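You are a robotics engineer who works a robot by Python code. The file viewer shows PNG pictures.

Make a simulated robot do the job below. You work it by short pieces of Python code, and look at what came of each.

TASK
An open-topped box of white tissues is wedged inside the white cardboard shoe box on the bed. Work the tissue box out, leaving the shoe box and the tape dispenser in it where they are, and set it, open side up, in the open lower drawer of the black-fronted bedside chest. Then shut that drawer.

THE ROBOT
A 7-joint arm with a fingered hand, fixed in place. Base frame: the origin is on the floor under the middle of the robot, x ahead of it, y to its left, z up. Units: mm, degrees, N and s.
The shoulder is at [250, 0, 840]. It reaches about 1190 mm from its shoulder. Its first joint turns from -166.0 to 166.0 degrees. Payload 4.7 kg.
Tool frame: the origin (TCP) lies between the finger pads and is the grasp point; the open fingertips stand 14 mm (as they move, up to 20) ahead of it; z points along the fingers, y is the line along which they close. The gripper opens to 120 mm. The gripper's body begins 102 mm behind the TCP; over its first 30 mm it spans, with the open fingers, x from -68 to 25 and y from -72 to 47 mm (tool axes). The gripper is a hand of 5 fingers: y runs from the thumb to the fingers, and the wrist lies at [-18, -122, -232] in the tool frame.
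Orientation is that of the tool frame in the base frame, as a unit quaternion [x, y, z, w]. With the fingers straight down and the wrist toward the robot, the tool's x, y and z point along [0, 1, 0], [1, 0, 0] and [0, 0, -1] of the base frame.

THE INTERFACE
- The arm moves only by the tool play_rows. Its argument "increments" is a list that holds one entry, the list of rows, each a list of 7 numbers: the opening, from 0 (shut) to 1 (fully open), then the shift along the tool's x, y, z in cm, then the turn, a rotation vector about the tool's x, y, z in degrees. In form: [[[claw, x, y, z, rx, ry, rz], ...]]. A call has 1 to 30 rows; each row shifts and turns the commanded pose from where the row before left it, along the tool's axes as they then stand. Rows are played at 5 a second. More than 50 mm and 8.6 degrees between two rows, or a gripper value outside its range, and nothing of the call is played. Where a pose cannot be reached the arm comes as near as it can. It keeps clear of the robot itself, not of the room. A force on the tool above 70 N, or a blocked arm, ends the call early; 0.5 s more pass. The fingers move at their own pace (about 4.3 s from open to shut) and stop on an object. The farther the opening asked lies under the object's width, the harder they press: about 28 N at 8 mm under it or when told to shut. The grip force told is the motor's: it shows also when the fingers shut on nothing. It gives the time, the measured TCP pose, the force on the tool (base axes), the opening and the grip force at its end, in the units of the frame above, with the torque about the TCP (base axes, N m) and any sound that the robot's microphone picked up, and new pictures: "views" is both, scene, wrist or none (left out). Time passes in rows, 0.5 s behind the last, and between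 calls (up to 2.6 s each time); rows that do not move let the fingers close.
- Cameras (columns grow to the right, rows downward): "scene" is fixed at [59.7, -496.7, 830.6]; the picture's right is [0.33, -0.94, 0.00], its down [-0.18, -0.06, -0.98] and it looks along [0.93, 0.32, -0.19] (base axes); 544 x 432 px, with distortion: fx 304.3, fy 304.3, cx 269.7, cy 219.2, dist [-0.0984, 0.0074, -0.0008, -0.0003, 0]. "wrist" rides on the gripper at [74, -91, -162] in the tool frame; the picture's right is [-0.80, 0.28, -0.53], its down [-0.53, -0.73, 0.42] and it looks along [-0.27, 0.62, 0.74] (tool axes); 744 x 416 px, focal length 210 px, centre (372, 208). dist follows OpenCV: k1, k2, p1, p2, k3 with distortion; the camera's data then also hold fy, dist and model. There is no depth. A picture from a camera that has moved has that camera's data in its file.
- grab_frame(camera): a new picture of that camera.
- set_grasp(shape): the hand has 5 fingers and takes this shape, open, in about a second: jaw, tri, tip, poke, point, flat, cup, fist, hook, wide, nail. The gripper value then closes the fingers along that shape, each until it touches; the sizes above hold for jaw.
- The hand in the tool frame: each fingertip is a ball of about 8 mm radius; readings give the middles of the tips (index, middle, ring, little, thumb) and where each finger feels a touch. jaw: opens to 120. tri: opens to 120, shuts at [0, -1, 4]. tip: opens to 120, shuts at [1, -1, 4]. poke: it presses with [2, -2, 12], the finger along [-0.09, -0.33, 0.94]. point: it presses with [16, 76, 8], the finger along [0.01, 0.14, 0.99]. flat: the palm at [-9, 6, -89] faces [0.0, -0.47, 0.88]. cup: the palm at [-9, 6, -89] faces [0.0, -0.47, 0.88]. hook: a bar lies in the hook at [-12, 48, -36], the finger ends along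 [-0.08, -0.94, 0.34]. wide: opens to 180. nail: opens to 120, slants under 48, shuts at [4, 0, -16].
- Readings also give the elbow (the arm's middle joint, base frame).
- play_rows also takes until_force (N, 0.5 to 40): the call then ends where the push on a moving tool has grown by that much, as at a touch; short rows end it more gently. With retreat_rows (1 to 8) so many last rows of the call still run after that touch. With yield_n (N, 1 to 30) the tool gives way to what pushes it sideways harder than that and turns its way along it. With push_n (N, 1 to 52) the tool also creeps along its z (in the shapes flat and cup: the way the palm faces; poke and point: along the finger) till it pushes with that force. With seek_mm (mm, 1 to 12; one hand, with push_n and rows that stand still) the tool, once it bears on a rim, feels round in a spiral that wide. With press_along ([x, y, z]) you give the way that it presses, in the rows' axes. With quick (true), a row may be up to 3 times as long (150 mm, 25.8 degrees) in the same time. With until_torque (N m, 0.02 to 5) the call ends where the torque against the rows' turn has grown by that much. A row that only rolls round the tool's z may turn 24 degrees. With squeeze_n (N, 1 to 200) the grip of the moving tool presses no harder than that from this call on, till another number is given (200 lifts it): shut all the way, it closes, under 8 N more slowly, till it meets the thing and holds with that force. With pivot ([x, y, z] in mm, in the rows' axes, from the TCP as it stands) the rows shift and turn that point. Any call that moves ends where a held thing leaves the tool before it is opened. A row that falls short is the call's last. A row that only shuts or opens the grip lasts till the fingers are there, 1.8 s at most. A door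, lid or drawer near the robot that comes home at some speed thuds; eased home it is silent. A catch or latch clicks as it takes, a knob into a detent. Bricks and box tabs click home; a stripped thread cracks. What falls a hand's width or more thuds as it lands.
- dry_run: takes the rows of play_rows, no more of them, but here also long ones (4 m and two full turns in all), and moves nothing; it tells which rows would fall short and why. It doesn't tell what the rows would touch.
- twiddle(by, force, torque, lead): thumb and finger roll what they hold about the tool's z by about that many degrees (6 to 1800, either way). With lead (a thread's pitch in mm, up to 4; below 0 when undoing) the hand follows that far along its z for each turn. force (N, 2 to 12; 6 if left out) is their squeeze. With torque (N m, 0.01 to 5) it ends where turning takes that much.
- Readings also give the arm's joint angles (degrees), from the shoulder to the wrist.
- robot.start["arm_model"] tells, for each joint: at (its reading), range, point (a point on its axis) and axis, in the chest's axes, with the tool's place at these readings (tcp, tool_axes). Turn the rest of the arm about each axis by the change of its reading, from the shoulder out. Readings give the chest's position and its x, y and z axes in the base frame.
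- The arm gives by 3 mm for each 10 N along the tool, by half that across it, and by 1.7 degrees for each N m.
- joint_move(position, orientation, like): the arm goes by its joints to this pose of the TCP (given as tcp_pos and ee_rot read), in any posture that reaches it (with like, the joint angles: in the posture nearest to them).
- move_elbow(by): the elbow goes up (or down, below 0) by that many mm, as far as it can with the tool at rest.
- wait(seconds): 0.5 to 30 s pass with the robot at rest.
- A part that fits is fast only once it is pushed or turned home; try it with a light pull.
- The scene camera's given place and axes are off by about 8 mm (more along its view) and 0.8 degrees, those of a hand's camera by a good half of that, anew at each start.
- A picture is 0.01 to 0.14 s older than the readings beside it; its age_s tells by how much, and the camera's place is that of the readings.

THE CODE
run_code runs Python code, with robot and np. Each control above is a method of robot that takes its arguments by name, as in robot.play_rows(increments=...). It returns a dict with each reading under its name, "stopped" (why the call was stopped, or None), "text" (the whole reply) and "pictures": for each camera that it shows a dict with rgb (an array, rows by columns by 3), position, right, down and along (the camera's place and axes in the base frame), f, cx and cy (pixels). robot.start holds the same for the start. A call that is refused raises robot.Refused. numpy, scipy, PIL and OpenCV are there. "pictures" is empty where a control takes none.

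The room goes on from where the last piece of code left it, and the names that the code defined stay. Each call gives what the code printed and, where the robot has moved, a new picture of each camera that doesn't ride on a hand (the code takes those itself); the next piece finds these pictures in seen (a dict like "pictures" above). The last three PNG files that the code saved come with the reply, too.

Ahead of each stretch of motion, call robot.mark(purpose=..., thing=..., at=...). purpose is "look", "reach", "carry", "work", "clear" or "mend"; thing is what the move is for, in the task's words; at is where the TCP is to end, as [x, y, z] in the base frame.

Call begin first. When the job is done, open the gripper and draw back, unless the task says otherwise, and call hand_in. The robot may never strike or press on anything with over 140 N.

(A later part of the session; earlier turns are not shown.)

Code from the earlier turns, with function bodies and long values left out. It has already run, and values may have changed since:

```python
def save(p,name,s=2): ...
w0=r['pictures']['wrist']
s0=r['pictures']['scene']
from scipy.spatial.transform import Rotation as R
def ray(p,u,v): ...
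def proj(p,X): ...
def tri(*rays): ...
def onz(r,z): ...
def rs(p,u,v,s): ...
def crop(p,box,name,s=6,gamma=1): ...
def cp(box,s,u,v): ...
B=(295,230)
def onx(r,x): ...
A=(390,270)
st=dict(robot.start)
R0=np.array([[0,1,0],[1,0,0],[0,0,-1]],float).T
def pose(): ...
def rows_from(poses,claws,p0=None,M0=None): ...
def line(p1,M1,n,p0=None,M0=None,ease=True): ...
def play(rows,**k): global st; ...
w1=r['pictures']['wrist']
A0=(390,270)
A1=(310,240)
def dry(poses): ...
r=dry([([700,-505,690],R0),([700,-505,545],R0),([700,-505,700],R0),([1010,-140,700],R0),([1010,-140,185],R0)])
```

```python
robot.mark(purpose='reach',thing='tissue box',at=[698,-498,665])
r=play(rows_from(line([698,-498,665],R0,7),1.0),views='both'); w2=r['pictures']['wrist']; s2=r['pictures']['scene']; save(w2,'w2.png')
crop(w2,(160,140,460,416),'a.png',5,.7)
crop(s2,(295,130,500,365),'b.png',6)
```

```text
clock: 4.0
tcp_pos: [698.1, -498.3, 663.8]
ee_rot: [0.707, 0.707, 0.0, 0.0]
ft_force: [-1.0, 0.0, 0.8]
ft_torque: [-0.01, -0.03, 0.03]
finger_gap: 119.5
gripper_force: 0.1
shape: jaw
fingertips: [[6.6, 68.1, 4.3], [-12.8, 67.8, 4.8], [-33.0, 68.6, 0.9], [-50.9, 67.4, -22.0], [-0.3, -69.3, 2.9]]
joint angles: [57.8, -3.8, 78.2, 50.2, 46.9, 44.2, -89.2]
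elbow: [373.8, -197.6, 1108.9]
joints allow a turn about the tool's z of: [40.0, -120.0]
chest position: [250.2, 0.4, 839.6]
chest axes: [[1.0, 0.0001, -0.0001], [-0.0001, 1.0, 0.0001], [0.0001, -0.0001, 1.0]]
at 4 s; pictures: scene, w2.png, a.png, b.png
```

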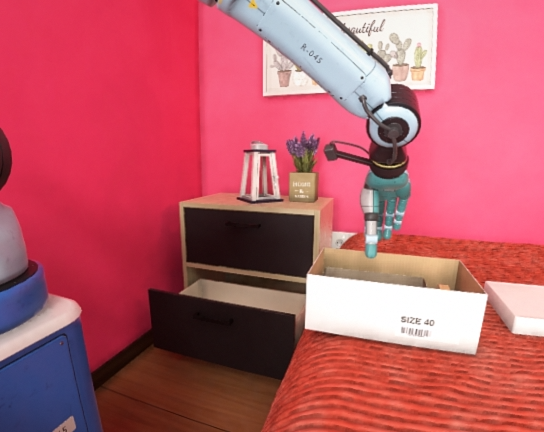

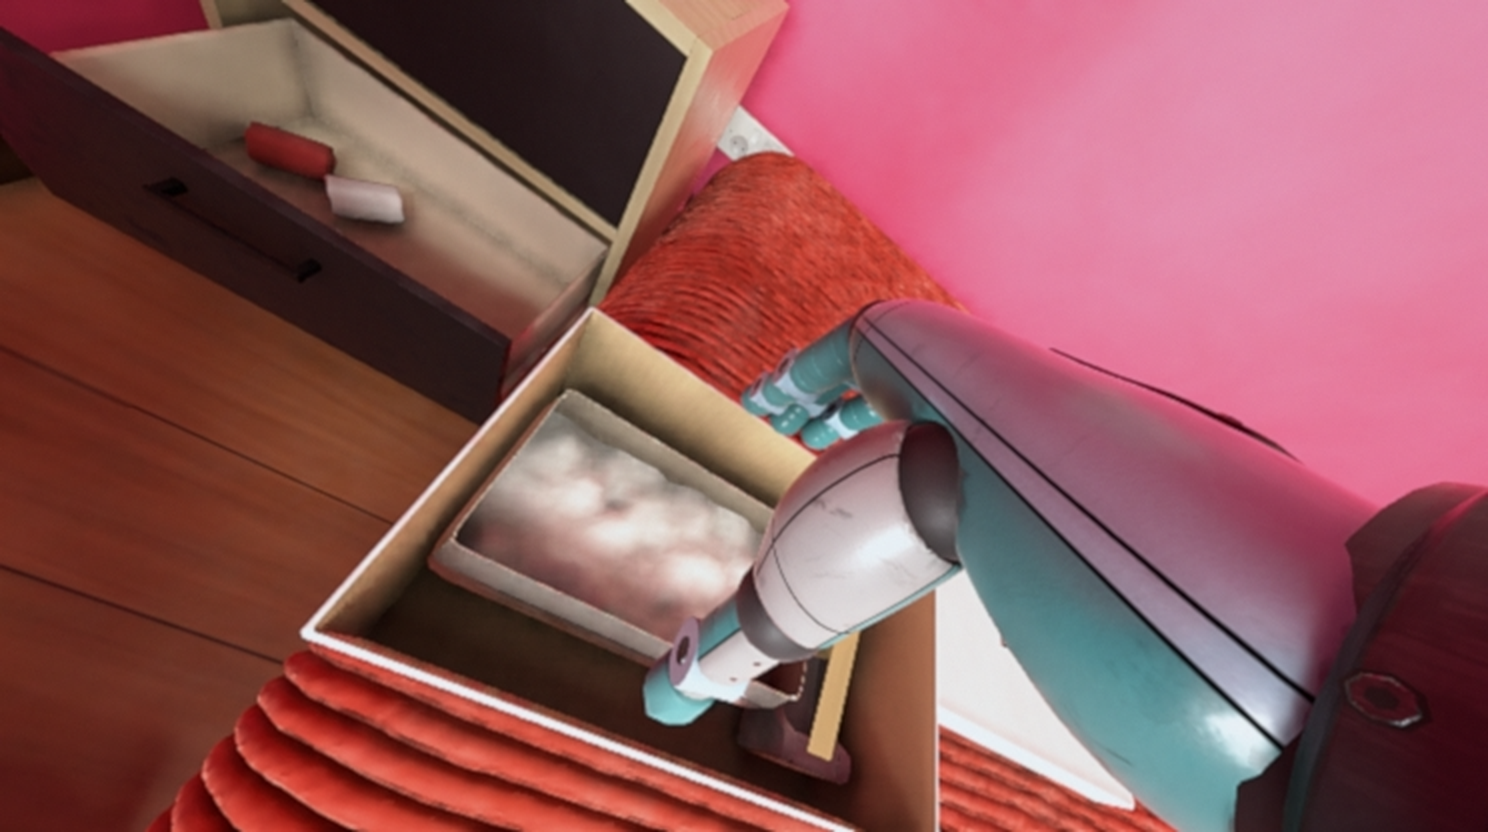

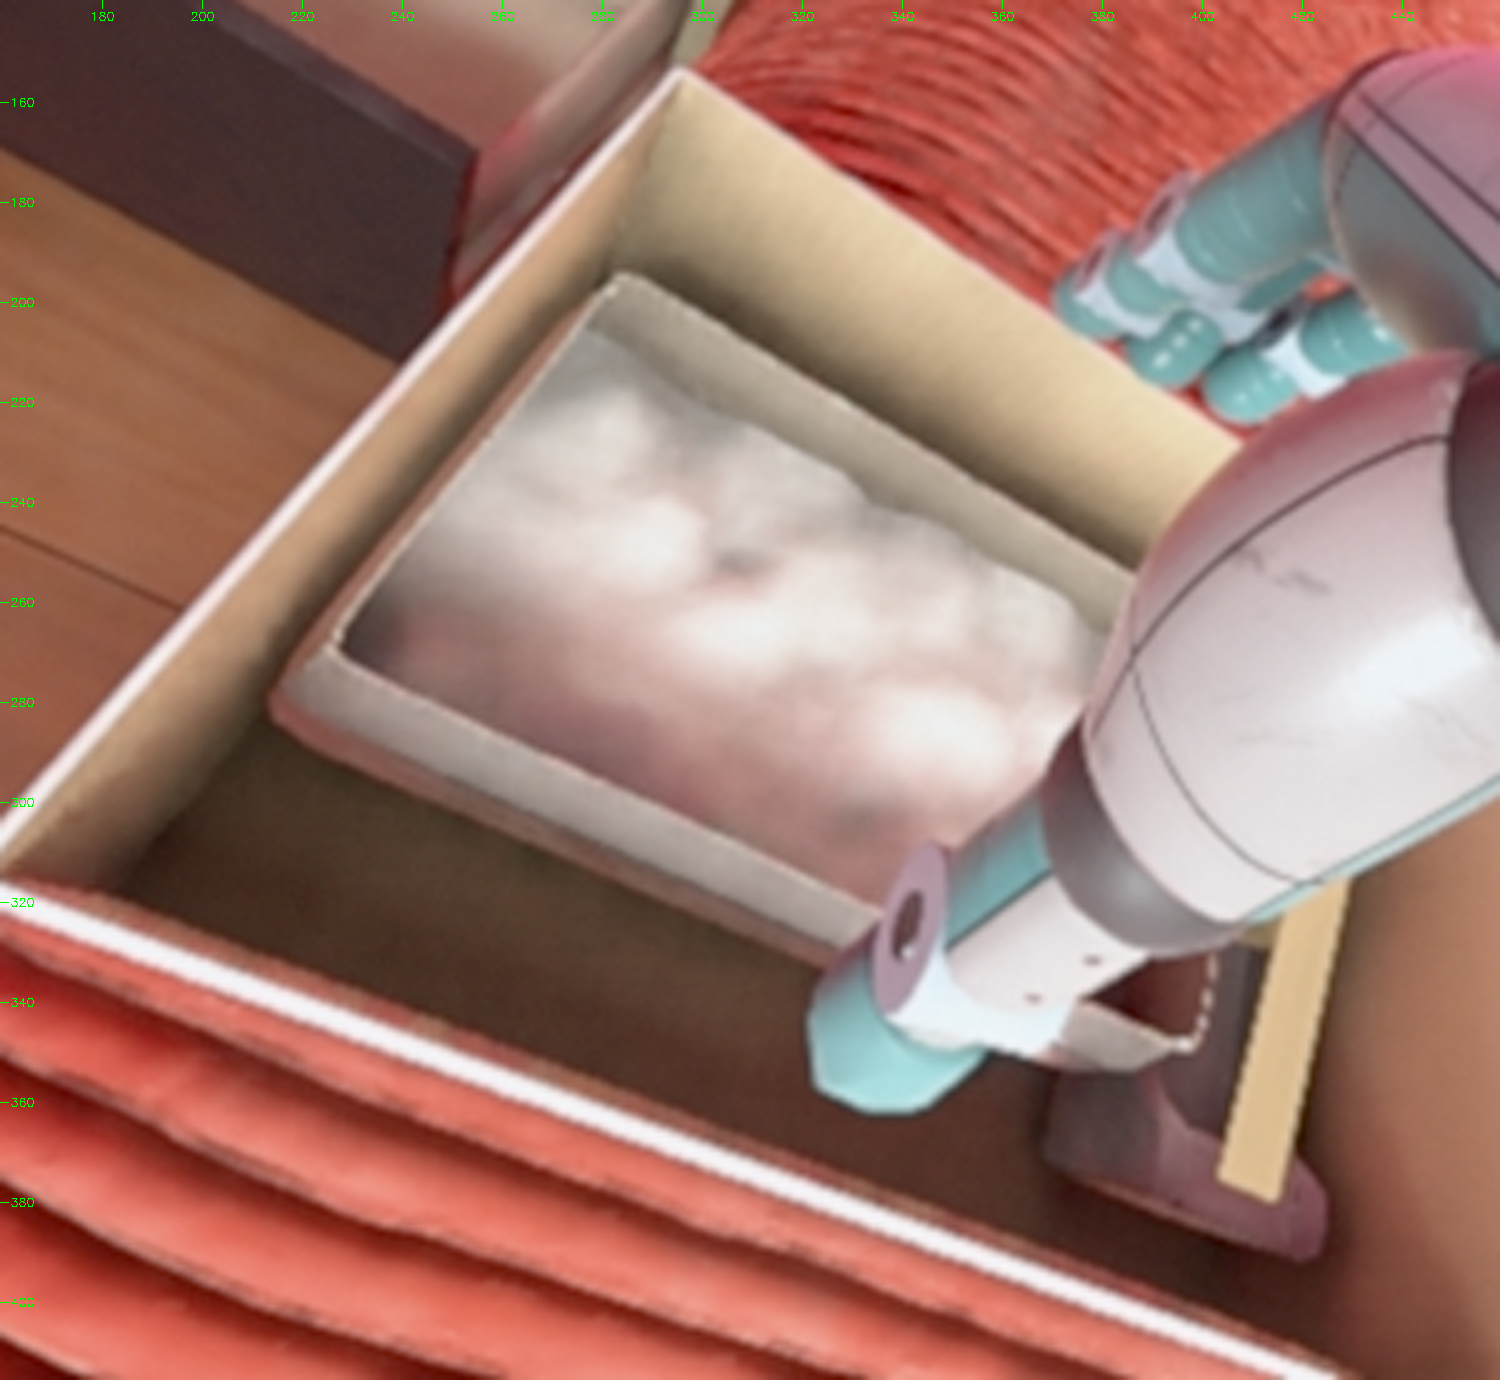

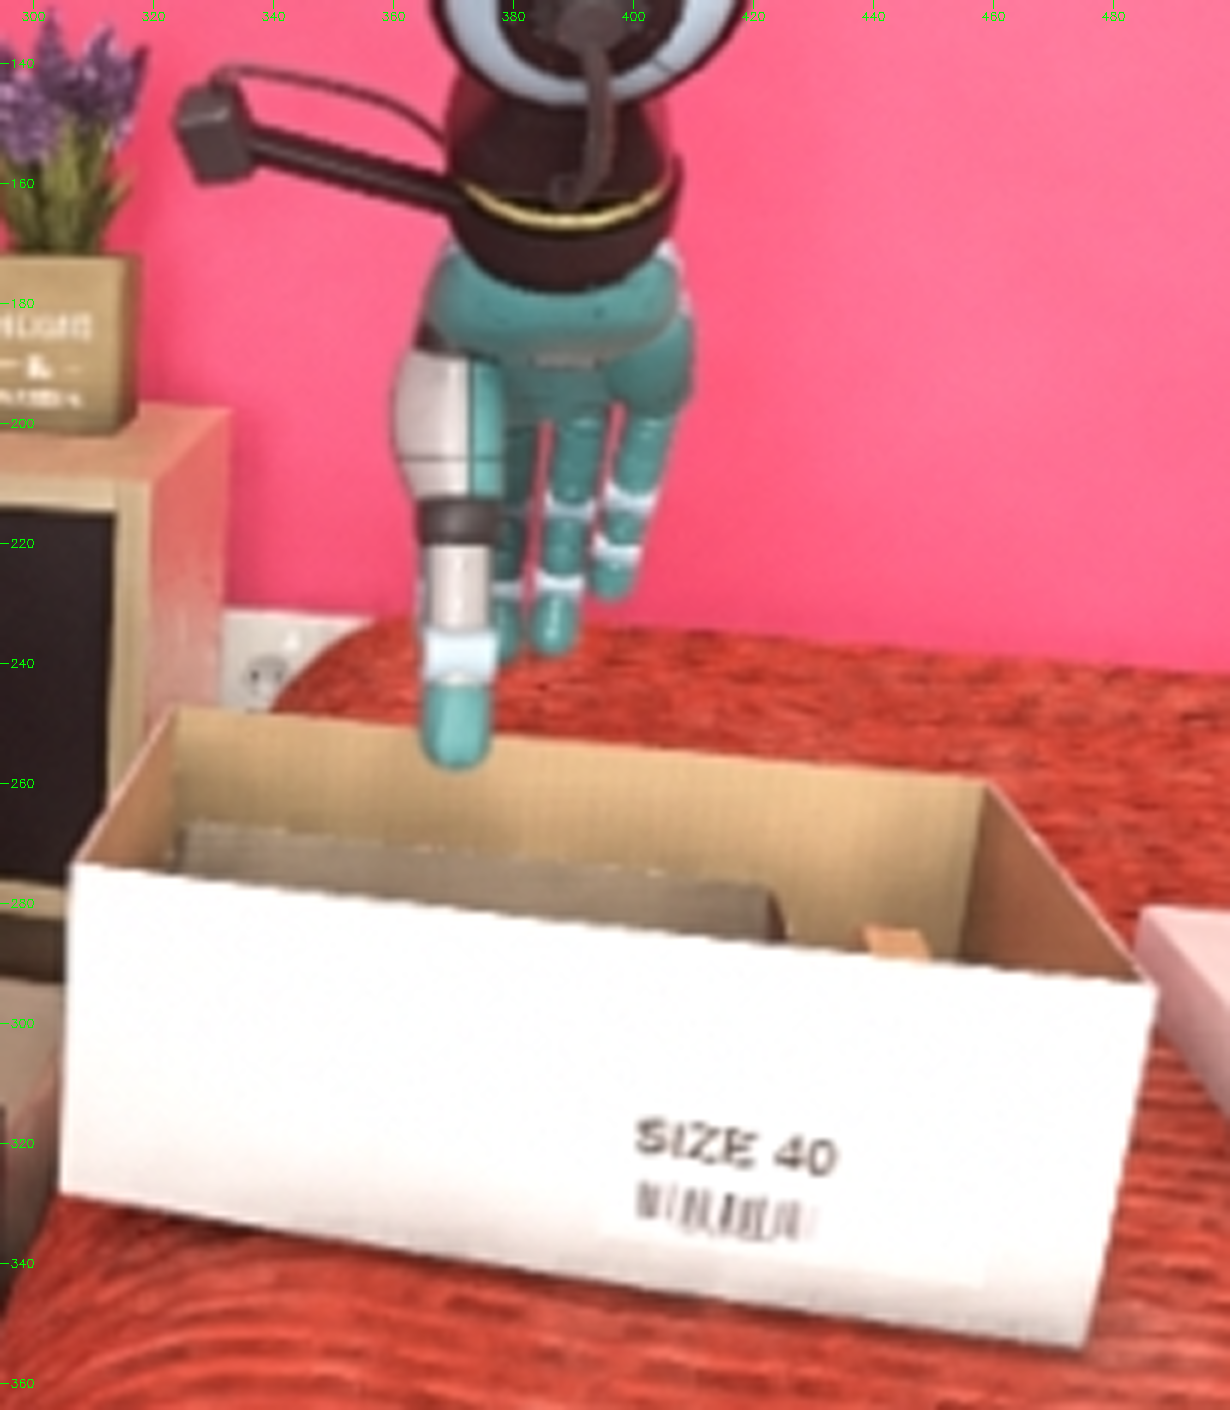

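```python
from scipy.optimize import least_squares
A2=(160,140);B2=(295,130)
f2=lambda u,v:cp((0,0),2,u,v); f3=lambda u,v:cp((0,0),3,u,v)
pics={'s':s0,'w0':w0,'w1':w1,'w2':w2}
obs={
'shoeNL':{'s':cp(B,7,81,307),'w1':cp(A1,6,132,815),'w2':f2(301,635)},
'shoeFL':{'s':cp(B,7,203,123),'w1':f2(756,459),'w2':cp(A2,5,680,65)},
'shoeNLb':{'s':cp(B,7,70,692),'w0':cp(A0,6,108,765),'w1':f2(601,725)},
'tFR':{'s':cp(B,7,900,335),'w1':cp(A1,6,893,432)},
'tNR':{'w0':cp(A0,6,828,824),'w1':cp(A1,6,885,840),'w2':cp(A2,5,1192,1047)},
'tFL':{'s':cp(B,7,222,260),'w2':cp(A2,5,622,273)},
'drTL':{'w0':cp((160,90),6,105,290),'w1':f2(120,139),'s':cp((135,190),6,80,598)},
'drTRback':{'w0':cp((160,90),6,1272,952),'w1':f2(618,424),'w2':cp(A2,5,478,150)},
'drBL':{'w0':cp((160,90),6,178,590),'w1':f2(217,293),'s':cp((135,190),6,115,938)},
'drBR':{'w0':cp((160,90),6,1068,1075),'w1':f2(575,486)},
'inBL':{'w0':cp((160,90),6,628,103),'w1':f2(406,126),'w2':f2(293,19),'s':cp((135,190),6,393,533)},
'upBL':{'w0':f2(500,174),'w1':f2(344,58),'s':cp((135,190),6,308,430)},
'upBR':{'w1':f2(694,309),'w2':f2(616,228),'s':cp((135,190),6,1065,526)},
'upTR':{'w1':f2(779,192),'w2':f2(688,56),'s':cp((135,190),6,1075,155)},
'pot':{'w0':f2(896,212),'w1':f2(799,111),'s':cp((135,190),6,1075,73)},
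'topBR':{'w1':f2(843,105),'w2':f2(788,5),'s':cp((135,190),6,1190,48)},
'white':{'w0':f2(600,351),'w1':f2(495,283),'w2':f2(402,205)},
'hL':{'w0':cp((160,90),6,600,660),'w1':f2(349,305),'w2':f2(178,185),'s':cp((135,190),6,378,742)},
'hR':{'w0':cp((160,90),6,853,803),'w1':f2(455,367),'w2':f2(312,265),'s':cp((135,190),6,581,783)},
}
tips=np.array(st['fingertips'])
P0=np.array([685.7,-124.9,723.4]);P2=np.array([698.1,-498.3,663.8])
known=[('s',P2+R0@tips[4],cp(B2,6,456,738),.5),('s',P2+R0@tips[2],cp(B2,6,552,634),.5),('s',P2+R0@tips[3],cp(B2,6,609,580),.5),
('s',P0+R0@tips[4],cp((135,190),6,328,126),.5),('s',P0+R0@tips[1],cp((135,190),6,542,80),.5),('s',P0+R0@tips[2],cp((135,190),6,582,74),.5),('s',P0+R0@tips[0],cp((135,190),6,498,76),.5),
('w2',P2+R0@tips[2],cp(A2,5,1243,385),1),('w2',P2+R0@tips[1],cp(A2,5,1163,353),1),('w2',P2+R0@tips[0],cp(A2,5,1090,300),1.5)]
for k,X,uv,s in known: print(k,proj(pics[k],X).round(1),np.round(uv,1))
print('thumb',proj(w2,P2+R0@tips[4]))
def corr(p,c):
    M=np.stack([p['right'],p['down'],p['along']],1); q=dict(p)
    q['position']=np.array(p['position'])+M@c[:3]; M2=M@R.from_rotvec(c[3:6],degrees=True).as_matrix()
    q['right'],q['down'],q['along']=M2.T; return q
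def solve():
    names=list(obs); X0=np.array([tri(*[ray(pics[k],*uv) for k,uv in obs[n].items()])[0] for n in names])
    def res(x):
        cs,cw=x[:6],x[6:12];X=x[12:].reshape(-1,3)
        P={k:corr(p,cs if k=='s' else cw) for k,p in pics.items()}
        r=[cs/np.array([5,5,8,.5,.5,.5]),cw/np.array([3,3,4,.3,.3,.3])]
        for n,Xi in zip(names,X):
            for k,uv in obs[n].items(): r.append((proj(P[k],Xi)[0]-uv)/.6)
        for k,Xi,uv,s in known: r.append((proj(P[k],Xi)[0]-uv)/s)
        return np.concatenate(r)
    o=least_squares(res,np.r_[np.zeros(12),X0.ravel()],loss='soft_l1')
    print(o.cost,len(o.fun),o.x[:12].round(2))
    pts=dict(zip(names,o.x[12:].reshape(-1,3)))
    for n in names: print(n,pts[n].round(1))
    return o.x[:6],o.x[6:12],pts
cs,cw,pts=solve()
W2=corr(w2,cw);S=corr(s0,cs)
zt=pts['tFL'][2];zs=pts['shoeNL'][2];zb=pts['shoeNLb'][2]+3
for n,(u,v) in [('tNL',(333,648)),('tnear',(880,905)),('tfar',(1135,572)),('out NL',(270,710)),('out near1',(340,765)),('out near2',(820,968)),('grey',(840,945))]:
    print(n,[onz(ray(W2,*cp(A2,5,u,v)),z) for z in (zt,zt-25,zt-45,zb)])
for n,(u,v) in [('shoe far',(1235,440)),('shoe near in',(1330,1372)),('shoe near in',(5,882))]: print(n,onz(ray(W2,*cp(A2,5,u,v)),zs))
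print(onz(ray(S,*cp(B,7,1153,209)),zs),onz(ray(S,*cp(B,7,1350,453)),zs))
```

```text
s [[370.9 254.4]] [370.6 252.6]
s [[386.9 237.4]] [386.6 235.2]
s [[396.  228.1]] [396.1 226.2]
s [[192.2 212.8]] [189.2 210.6]
s [[226.3 205.4]] [224.9 202.9]
s [[233.5 204.2]] [231.6 201.9]
s [[219.7 204.8]] [217.6 202.2]
w2 [[410.3 216.6]] [408.2 216.6]
w2 [[394.9 209.4]] [392.2 210.2]
w2 [[382.  200.1]] [377.6 199.6]
thumb [[343.90178046 336.18255549]]
21.352316089337478 146 [ 2.49  1.07  8.08 -0.35  0.07 -0.13  3.91  0.77  4.17  0.25 -0.01 -0.1 ]
shoeNL [ 603.5 -385.8  616.2]
shoeFL [ 794.  -384.7  614.9]
shoeNLb [ 603.3 -385.3  498.9]
tFR [ 758.5 -616.2  576.2]
tNR [ 654.5 -617.1  574.6]
tFL [ 758.4 -399.4  577.6]
drTL [893.5 265.2 356.3]
drTRback [ 905.9 -288.9  358.2]
drBL [896.  267.4 116.1]
drBR [ 897.8 -290.9  108.2]
inBL [1231.6  252.8  274.6]
upBL [1154.4  267.5  382. ]
upBR [1148.8 -291.1  387.9]
upTR [1146.9 -293.4  629.5]
pot [1337.2 -257.   651.8]
topBR [1518.6 -311.3  651.2]
white [1128.6   22.8  179.4]
hL [887.6  51.7 306.1]
hR [886.  -78.4 307.4]
tNL [array([ 654.4, -400.1,  577.6]), array([ 658.7, -397.2,  552.6]), array([ 662.2, -394.9,  532.6]), array([ 667.5, -391.3,  501.9])]
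tnear [array([ 653.7, -524.4,  577.6]), array([ 658. , -534. ,  552.6]), array([ 661.5, -541.8,  532.6]), array([ 666.7, -553.6,  501.9])]
tfar [array([ 761.4, -564.2,  577.6]), array([ 776.6, -577.9,  552.6]), array([ 788.7, -588.8,  532.6]), array([ 807.3, -605.6,  501.9])]
out NL [array([ 640.8, -398.1,  577.6]), array([ 643.8, -395. ,  552.6]), array([ 646.2, -392.5,  532.6]), array([ 649.9, -388.7,  501.9])]
out near1 [array([ 637.3, -413.7,  577.6]), array([ 640. , -412.2,  552.6]), array([ 642.1, -411. ,  532.6]), array([ 645.3, -409.1,  501.9])]
out near2 [array([ 638.3, -516.5,  577.6]), array([ 641. , -525.4,  552.6]), array([ 643.2, -532.4,  532.6]), array([ 646.5, -543.3,  501.9])]
grey [array([ 643.6, -518.9,  577.6]), array([ 646.9, -528. ,  552.6]), array([ 649.5, -535.3,  532.6]), array([ 653.5, -546.4,  501.9])]
shoe far [ 793.  -563.1  616.2]
shoe near in [ 606.6 -631.2  616.2]
shoe near in [ 606.  -390.1  616.2]
[ 786.9 -692.3  616.2] [ 598.1 -692.7  616.2]
at 4 s; pictures: none, as the robot has not moved
```

```python
def ony(r,y):
    o,d=r; return (o+d*(y-o[1])/d[1]).round(1)
W1=corr(w1,cw);W0=corr(w0,cw)
for u,v in [(1190,1050),(1165,1058),(1140,1070),(1100,1070),(1060,1064),(1000,1045)]: print(ony(ray(W2,*cp(A2,5,u,v)),-615))
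for u,v in [(880,847),(850,843),(820,852),(770,852),(720,845),(660,818)]: print('w1',ony(ray(W1,*cp(A1,6,u,v)),-615))
fr=[robot.grab_frame(camera='wrist')['pictures']['wrist']['rgb'].astype(float) for i in range(6)]
wa=dict(w2);wa['rgb']=np.mean(fr,0)
crop(wa,(190,180,320,320),'a.png',9,.6)
crop(wa,(330,300,450,400),'b.png',10,.6)
```

```text
[ 653.6 -615.   576.4]
[ 651.3 -615.   566.9]
[ 648.  -615.   557.4]
[ 646.7 -615.   539.3]
[ 646.6 -615.   518.8]
[ 649.1 -615.   481.7]
w1 [ 651.5 -615.   575.9]
w1 [ 650.9 -615.   566. ]
w1 [ 647.5 -615.   555.8]
w1 [ 644.9 -615.   537.9]
w1 [ 643.7 -615.   518.4]
w1 [ 646.7 -615.   492.1]
at 4 s; pictures: a.png, b.png
```

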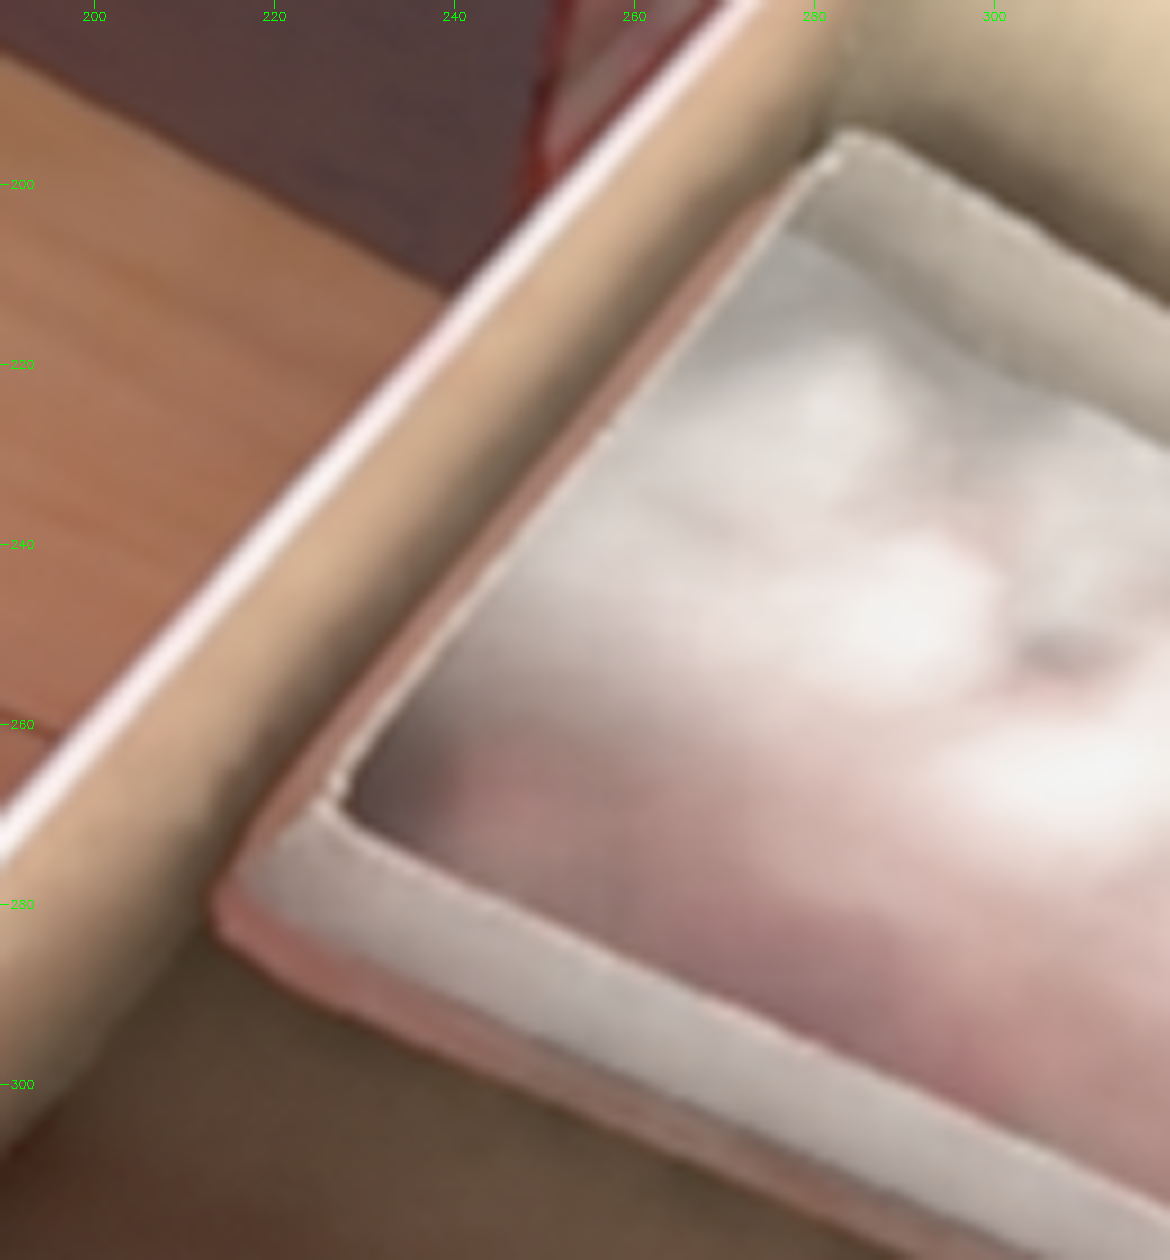

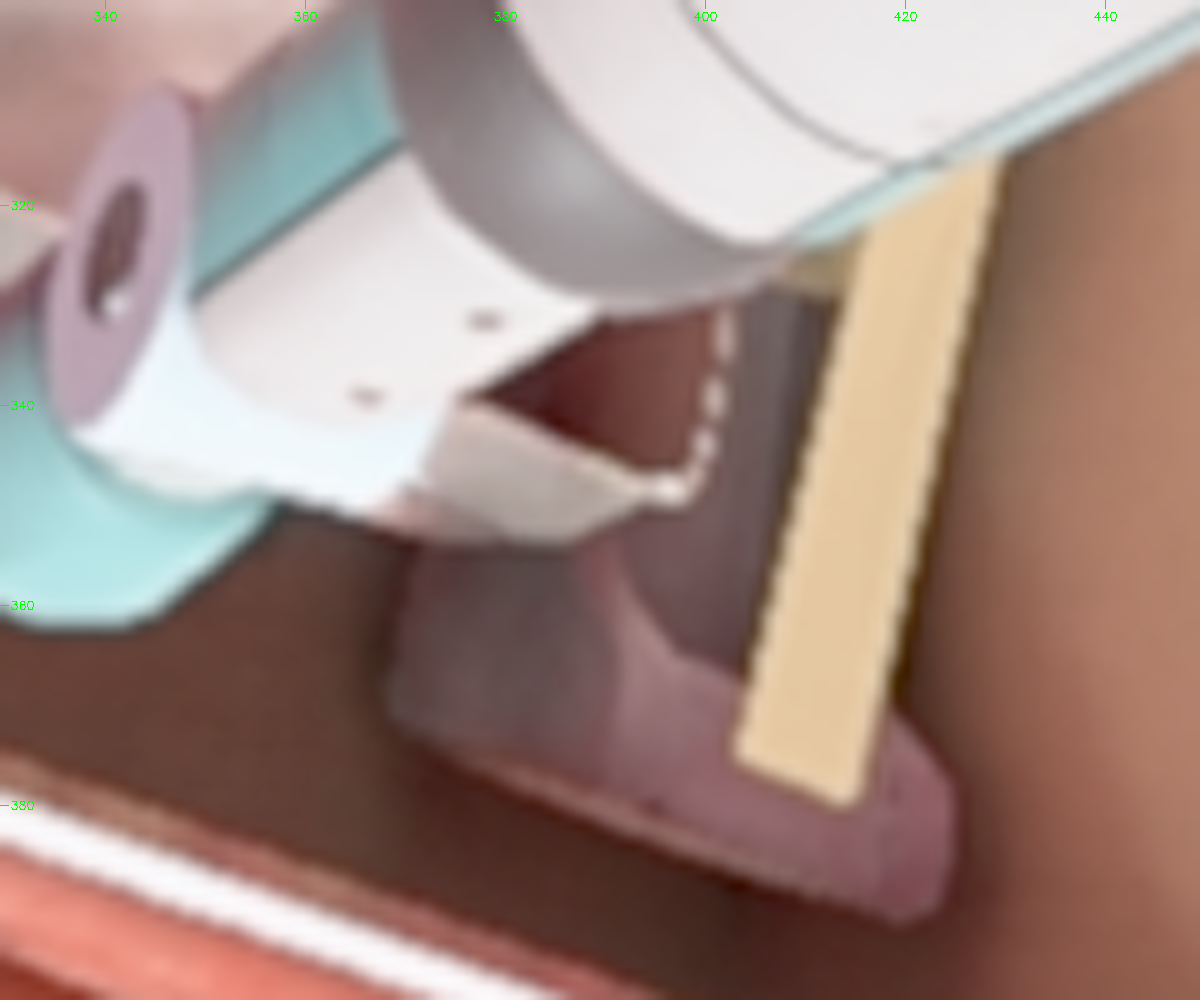

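```python
robot.mark(purpose='reach',thing='tissue box',at=[698,-503,540])
r=robot.set_grasp(shape='wide'); st=r; print(r['text'])
cmd=(np.array([698.1,-498.3,663.8]),R0)
def go(poses,claws,**k):
    global cmd
    r=play(rows_from(poses,claws,*cmd),**k)
    cmd=(np.array(poses[-1][0],float),poses[-1][1]) if not r['stopped'] else pose()
    return r
r=go(line([698,-503,628],R0,6,*cmd),0.75,views='both'); w3=r['pictures']['wrist']; s3=r['pictures']['scene']
crop(w3,(130,100,480,416),'a.png',4,.7)
```

```text
clock: 4.9
tcp_pos: [698.2, -498.6, 663.7]
ee_rot: [0.707, 0.707, -0.001, 0.001]
ft_force: [0.0, 0.0, 0.7]
ft_torque: [-0.02, 0.0, 0.0]
finger_gap: 147.9
gripper_force: 0.0
shape: wide
fingertips: [[6.3, 96.7, -17.6], [-13.9, 95.0, -15.2], [-33.2, 96.7, -19.9], [-54.6, 91.3, -44.9], [0.9, -100.8, -17.0]]
joint angles: [57.8, -3.9, 78.3, 50.2, 47.0, 44.1, -89.3]
elbow: [374.8, -191.4, 1108.9]
chest position: [250.2, 0.4, 839.6]
chest axes: [[1.0, -0.0001, -0.0001], [0.0001, 1.0, 0.0001], [0.0001, -0.0001, 1.0]]
clock: 6.9
tcp_pos: [697.6, -502.9, 628.8]
ee_rot: [0.707, 0.707, -0.001, 0.001]
ft_force: [0.6, 0.1, -0.6]
ft_torque: [0.02, 0.01, -0.01]
finger_gap: 135.0
gripper_force: 0.1
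shape: wide
fingertips: [[6.8, 72.2, 1.2], [-13.4, 74.7, 0.7], [-33.9, 77.0, -4.7], [-50.9, 73.5, -26.4], [-0.5, -71.3, 0.2]]
joint angles: [57.9, -0.9, 79.7, 48.4, 49.0, 42.5, -92.2]
elbow: [380.7, -209.6, 1088.8]
joints allow a turn about the tool's z of: [40.0, -120.0]
chest position: [250.2, 0.4, 839.6]
chest axes: [[1.0, 0.0, -0.0001], [0.0, 1.0, 0.0001], [0.0001, -0.0001, 1.0]]
at 7 s; pictures: scene, a.png
```

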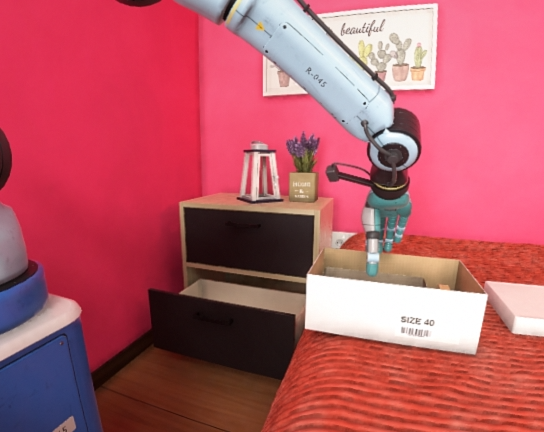

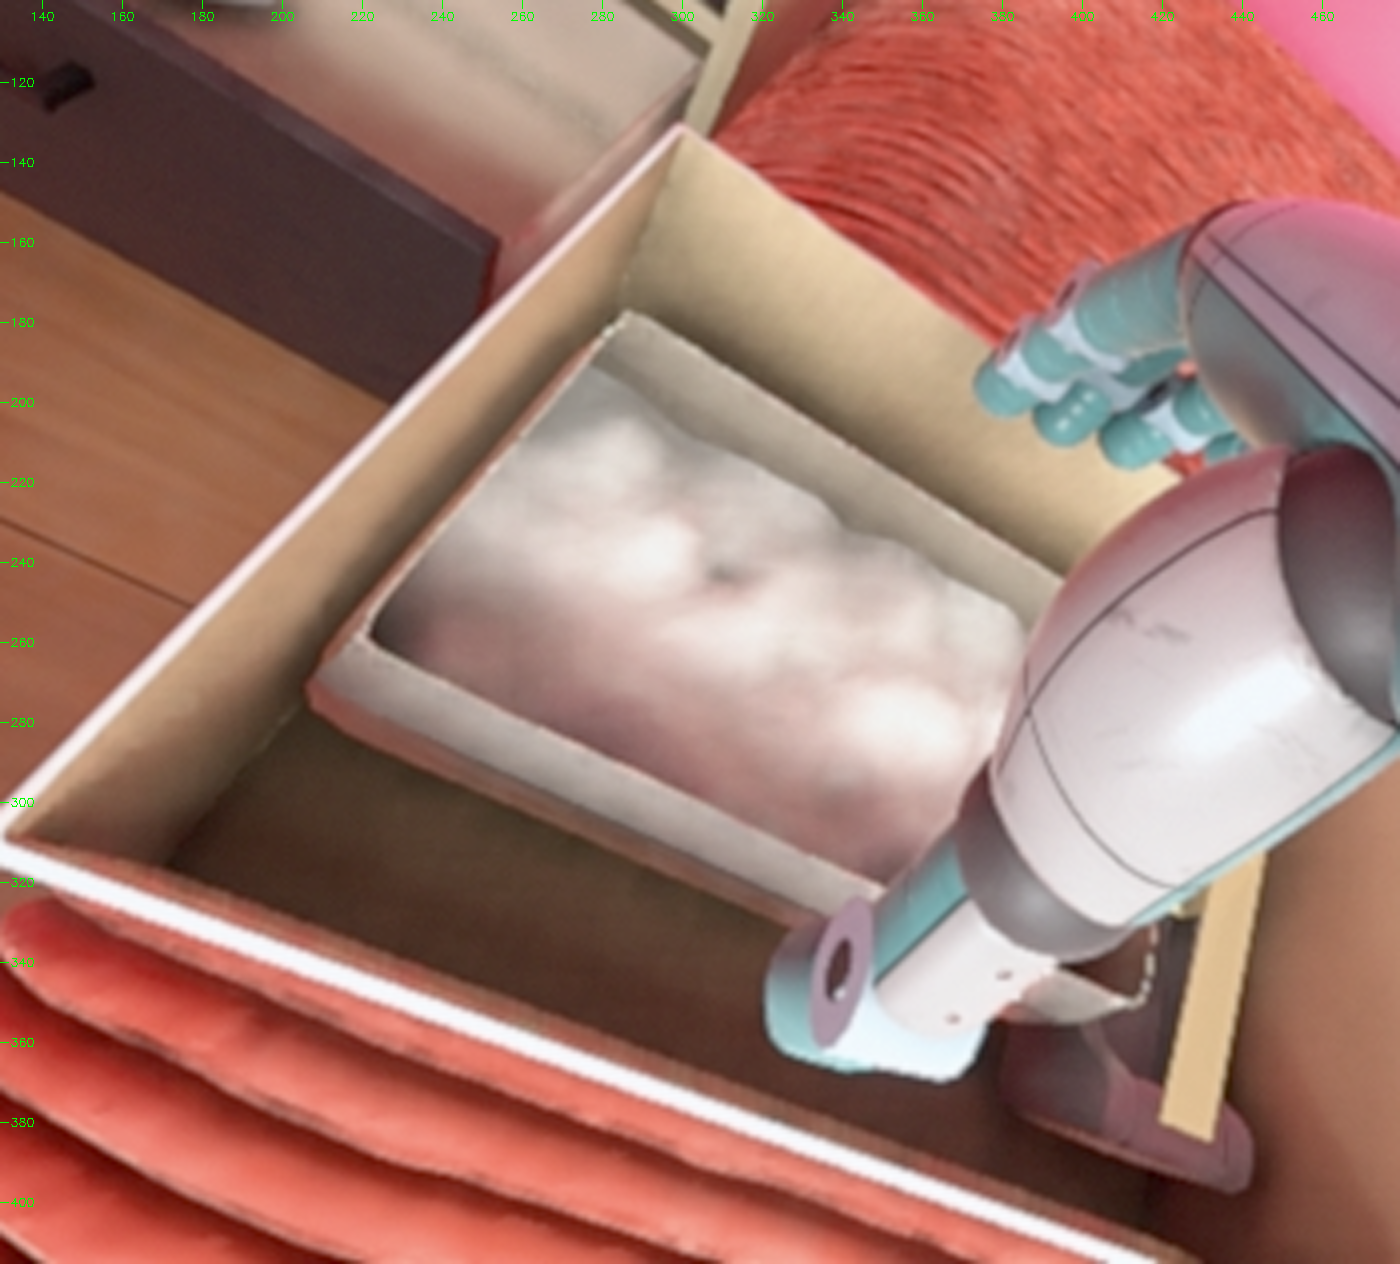

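```python
W3=corr(w3,cw);A3=(130,100)
print(onz(ray(W3,*cp(A3,4,850,445)),577),onz(ray(W3,*cp(A3,4,1060,578)),577),onz(ray(W3,*cp(A3,4,985,348)),616),onz(ray(W3,*cp(A3,4,880,886)),577))
robot.mark(purpose='reach',thing='tissue box',at=[700,-503,543])
ps=line([701,-503,585],R0,9,*cmd,ease=False)+line([700,-503,543],R0,10,np.array([701,-503,585.]),R0,ease=False)
r=go(ps,0.75,until_force=6,views='both'); w4=r['pictures']['wrist']; s4=r['pictures']['scene']
crop(w4,(60,30,560,416),'a.png',3,.7);crop(s4,(295,130,500,365),'b.png',5)
```

```text
[ 759.3 -474.7  577. ] [ 759.  -558.6  577. ] [ 788.6 -490.9  616. ] [ 651.8 -530.6  577. ]
clock: 11.3
tcp_pos: [699.0, -503.2, 546.0]
ee_rot: [0.708, 0.706, 0.001, 0.001]
ft_force: [-0.2, -0.5, 3.0]
ft_torque: [0.03, -0.09, -0.02]
finger_gap: 135.0
gripper_force: 0.0
shape: wide
fingertips: [[6.9, 76.8, -1.3], [-12.3, 76.0, -0.5], [-33.9, 77.0, -4.7], [-50.9, 73.5, -26.4], [-0.3, -76.9, -1.8]]
touch: [[9.5, 59.9, -31.3], [-12.7, 92.4, -19.4], -, -, -]
joint angles: [57.9, 6.0, 83.7, 43.5, 54.9, 38.8, -99.6]
elbow: [393.1, -228.0, 1040.5]
joints allow a turn about the tool's z of: [190.0, -120.0]
chest position: [250.2, 0.4, 839.6]
chest axes: [[1.0, 0.0, 0.0], [0.0, 1.0, 0.0001], [0.0, -0.0001, 1.0]]
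at 11 s; pictures: scene, a.png, b.png
```

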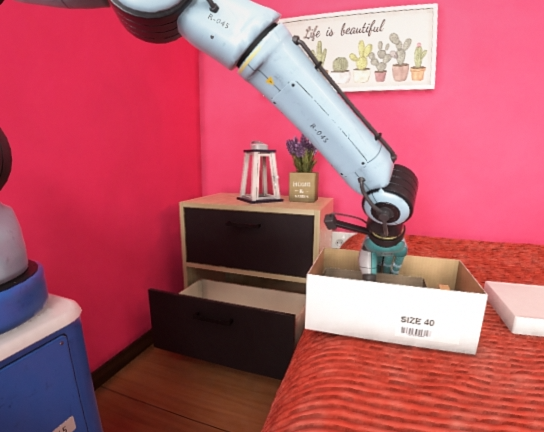

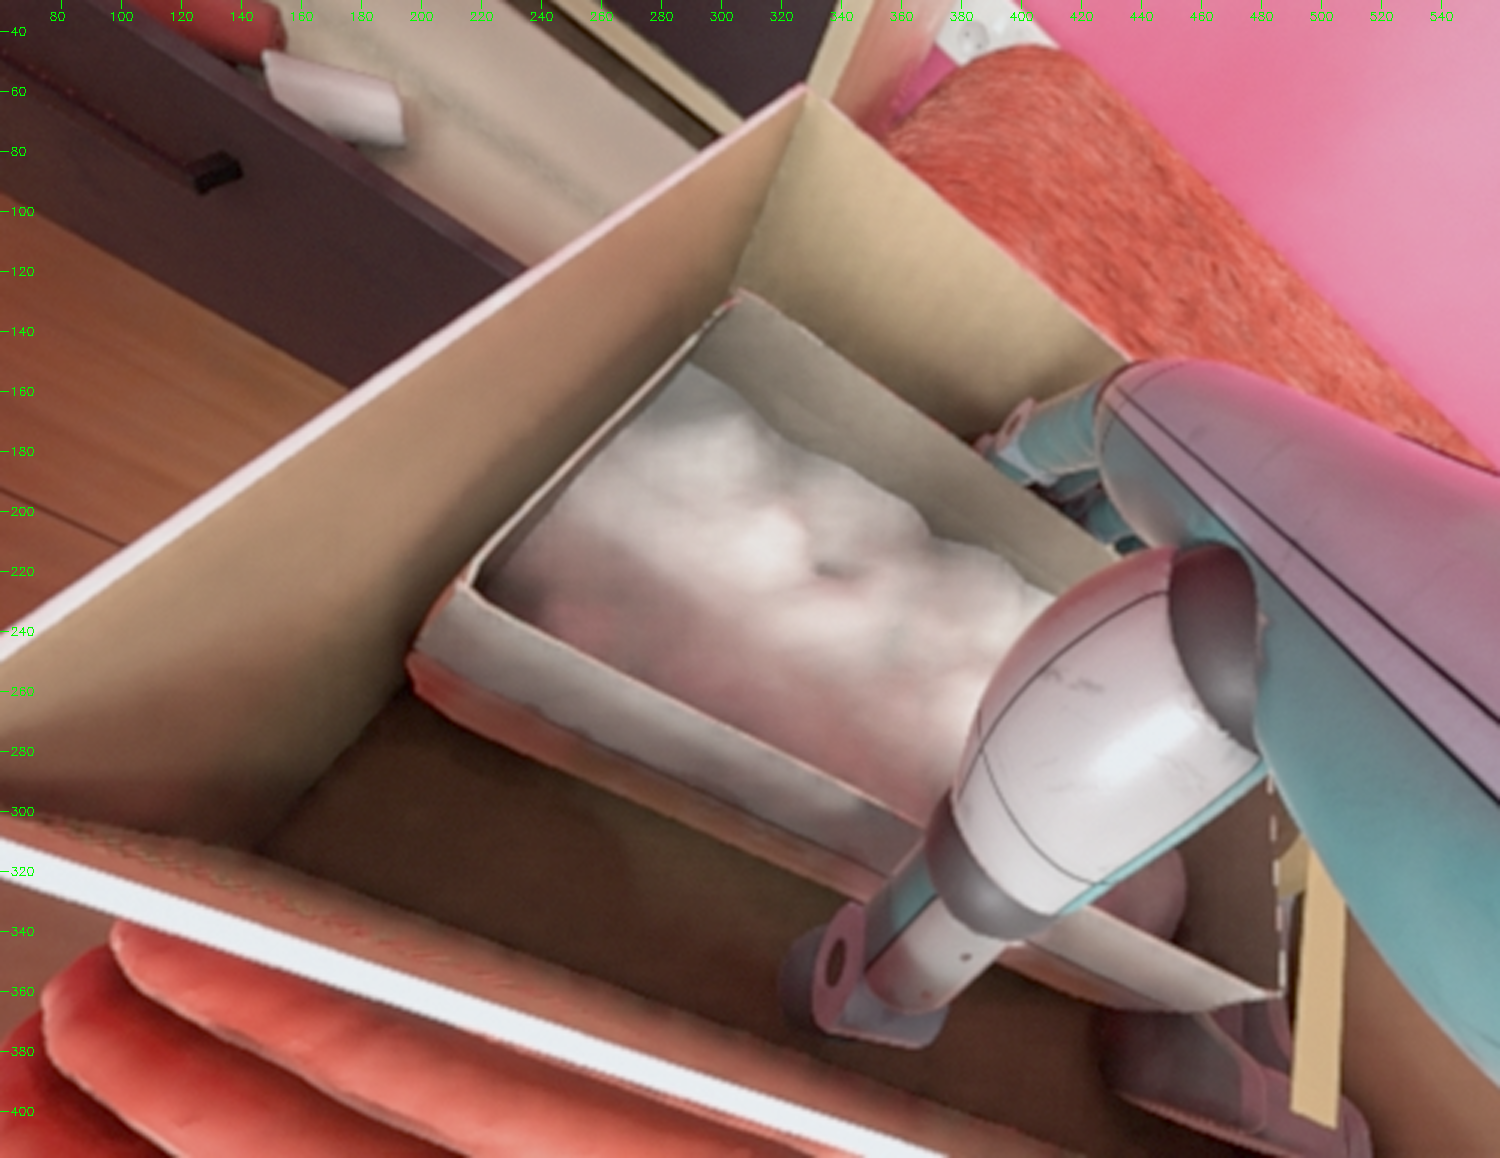

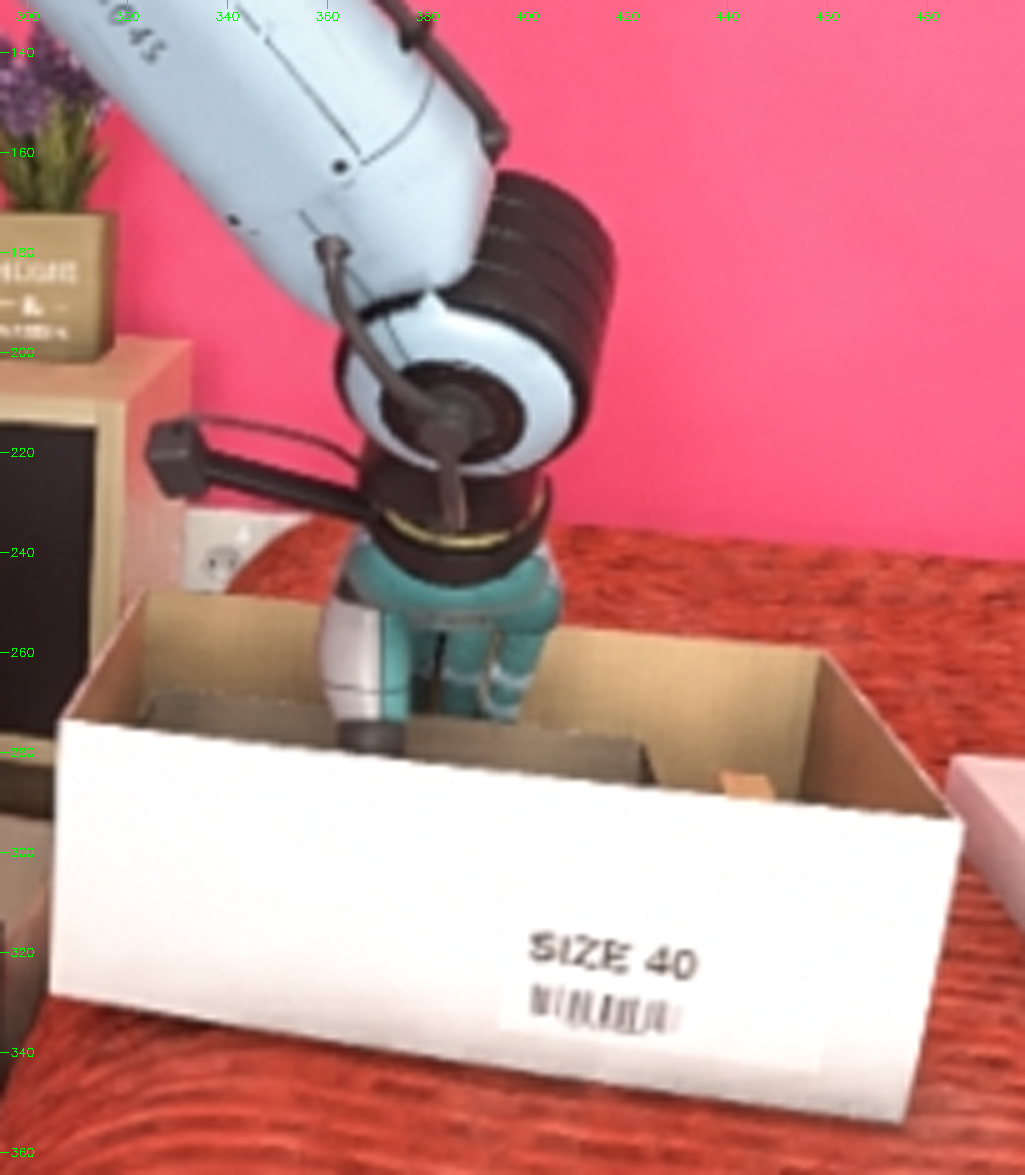

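```python
robot.mark(purpose='reach',thing='tissue box',at=[700,-503,543])
r=play([[0.55,0,0,0,0,0,0]]*3,squeeze_n=12,views='both'); w5=r['pictures']['wrist']; s5=r['pictures']['scene']
crop(w5,(60,30,560,416),'a.png',3,.7)
```

```text
clock: 13.0
tcp_pos: [700.8, -503.0, 545.5]
ee_rot: [0.706, 0.708, -0.001, 0.002]
ft_force: [-1.7, 1.0, 4.8]
mean force: [-0.55, 0.18, 2.96]
ft_torque: [-0.04, 0.01, 0.14]
finger_gap: 122.9
gripper_force: 12.0
shape: wide
fingertips: [[6.5, 72.0, 1.2], [-13.3, 67.6, 3.9], [-32.5, 67.0, -0.3], [-50.6, 68.2, -22.5], [0.8, -71.4, 2.1]]
touch: [[8.5, 58.7, -30.7], [-13.3, 60.9, 4.4], [-33.3, 59.3, -0.1], [-52.0, 56.6, -30.1], [3.2, -52.0, -30.1]]
joint angles: [57.9, 6.0, 83.5, 43.5, 54.6, 38.8, -99.6]
elbow: [393.1, -228.0, 1040.5]
joints allow a turn about the tool's z of: [190.0, -120.0]
chest position: [250.1, 0.5, 839.6]
chest axes: [[1.0, 0.0, 0.0001], [0.0, 1.0, 0.0], [-0.0001, 0.0, 1.0]]
at 13 s; pictures: scene, a.png
```

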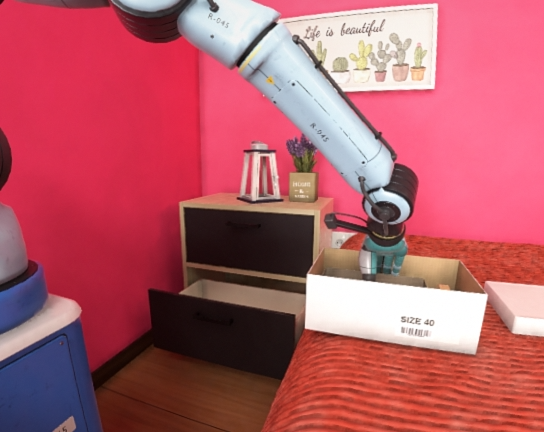

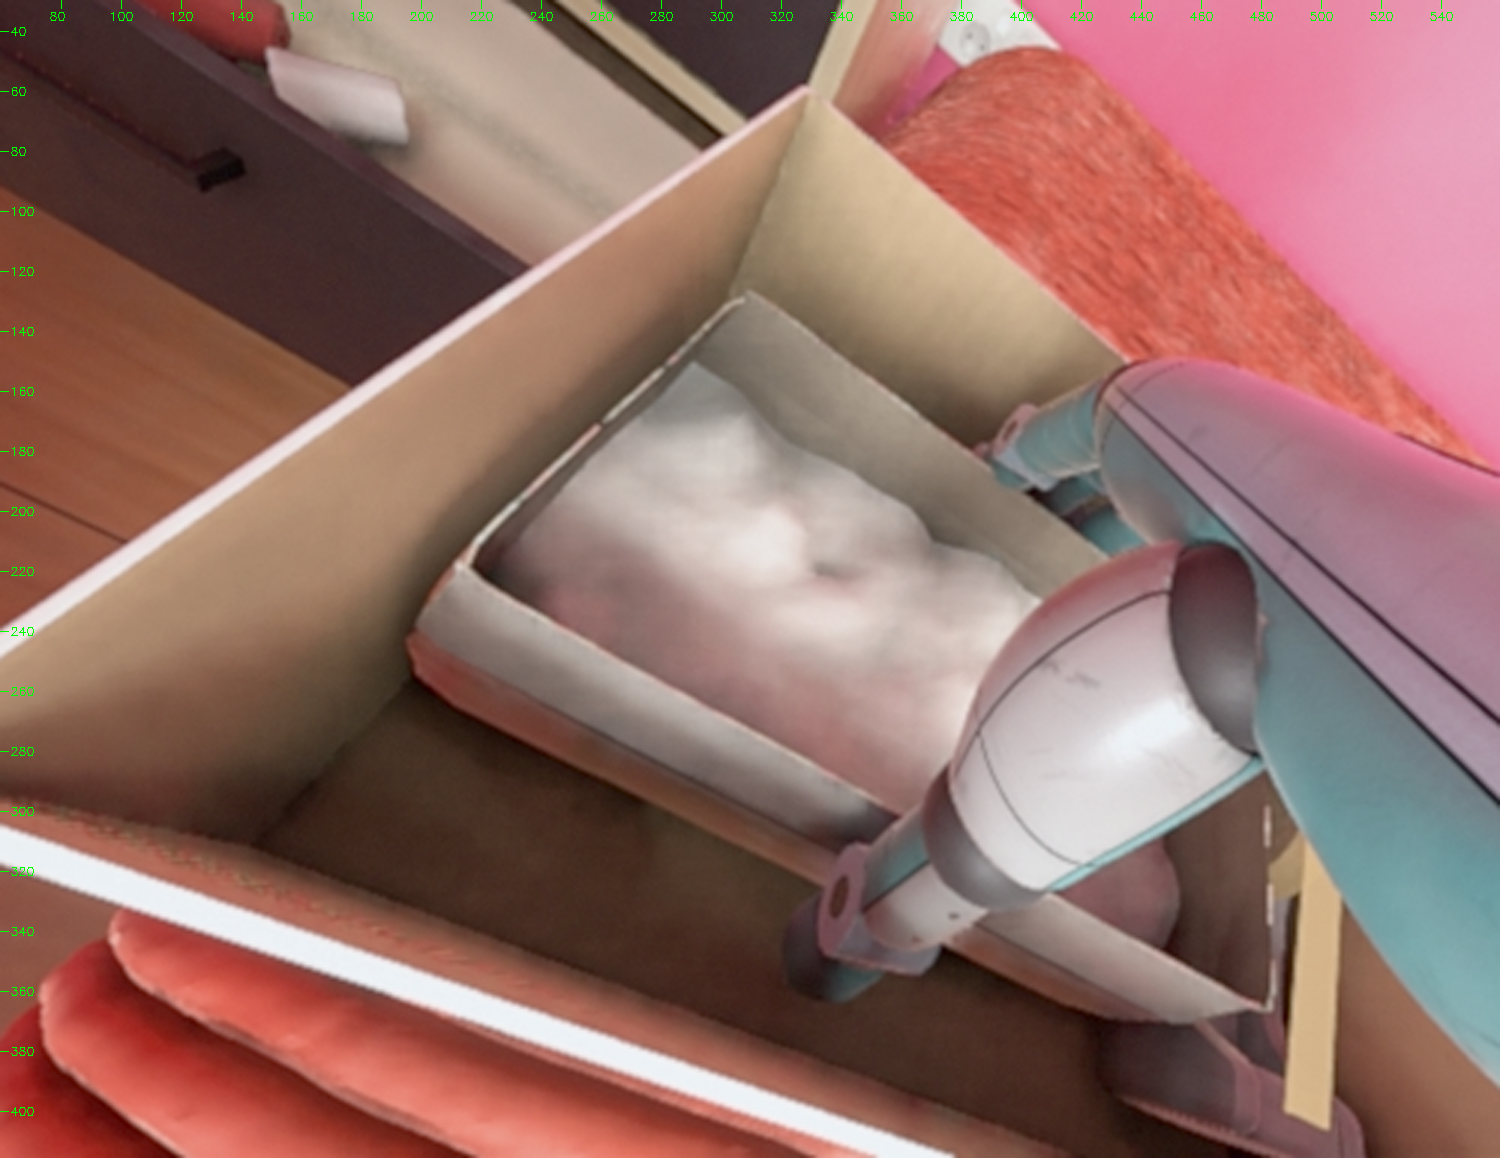

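```python
robot.mark(purpose='work',thing='tissue box',at=[698,-503,570])
r=go(line([698,-503,570],R0,7,*cmd,ease=False),0.55,until_force=12,views='both'); w6=r['pictures']['wrist']; s6=r['pictures']['scene']
crop(w6,(60,30,560,416),'a.png',3,.7);crop(s6,(295,130,500,365),'b.png',5)
```

```text
clock: 15.1
tcp_pos: [698.1, -503.9, 571.1]
ee_rot: [0.707, 0.708, 0.001, -0.001]
ft_force: [-0.3, 0.0, -1.2]
ft_torque: [-0.01, 0.04, 0.0]
finger_gap: 119.2
gripper_force: 12.3
shape: wide
fingertips: [[8.3, 72.0, 2.5], [-12.8, 66.1, 5.2], [-32.5, 67.0, -0.3], [-52.1, 63.4, -19.8], [0.2, -65.0, 4.8]]
touch: [[9.7, 63.0, -12.2], [-12.7, 59.9, 3.9], [-32.5, 61.7, -5.0], -, [1.9, -47.4, -28.9]]
joint angles: [58.0, 3.6, 82.3, 45.6, 52.8, 39.9, -97.3]
elbow: [390.4, -222.3, 1060.4]
joints allow a turn about the tool's z of: [190.0, -120.0]
chest position: [250.2, 0.4, 839.6]
chest axes: [[1.0, 0.0, -0.0001], [0.0, 1.0, 0.0001], [0.0001, -0.0001, 1.0]]
at 15 s; pictures: scene, a.png, b.png
```

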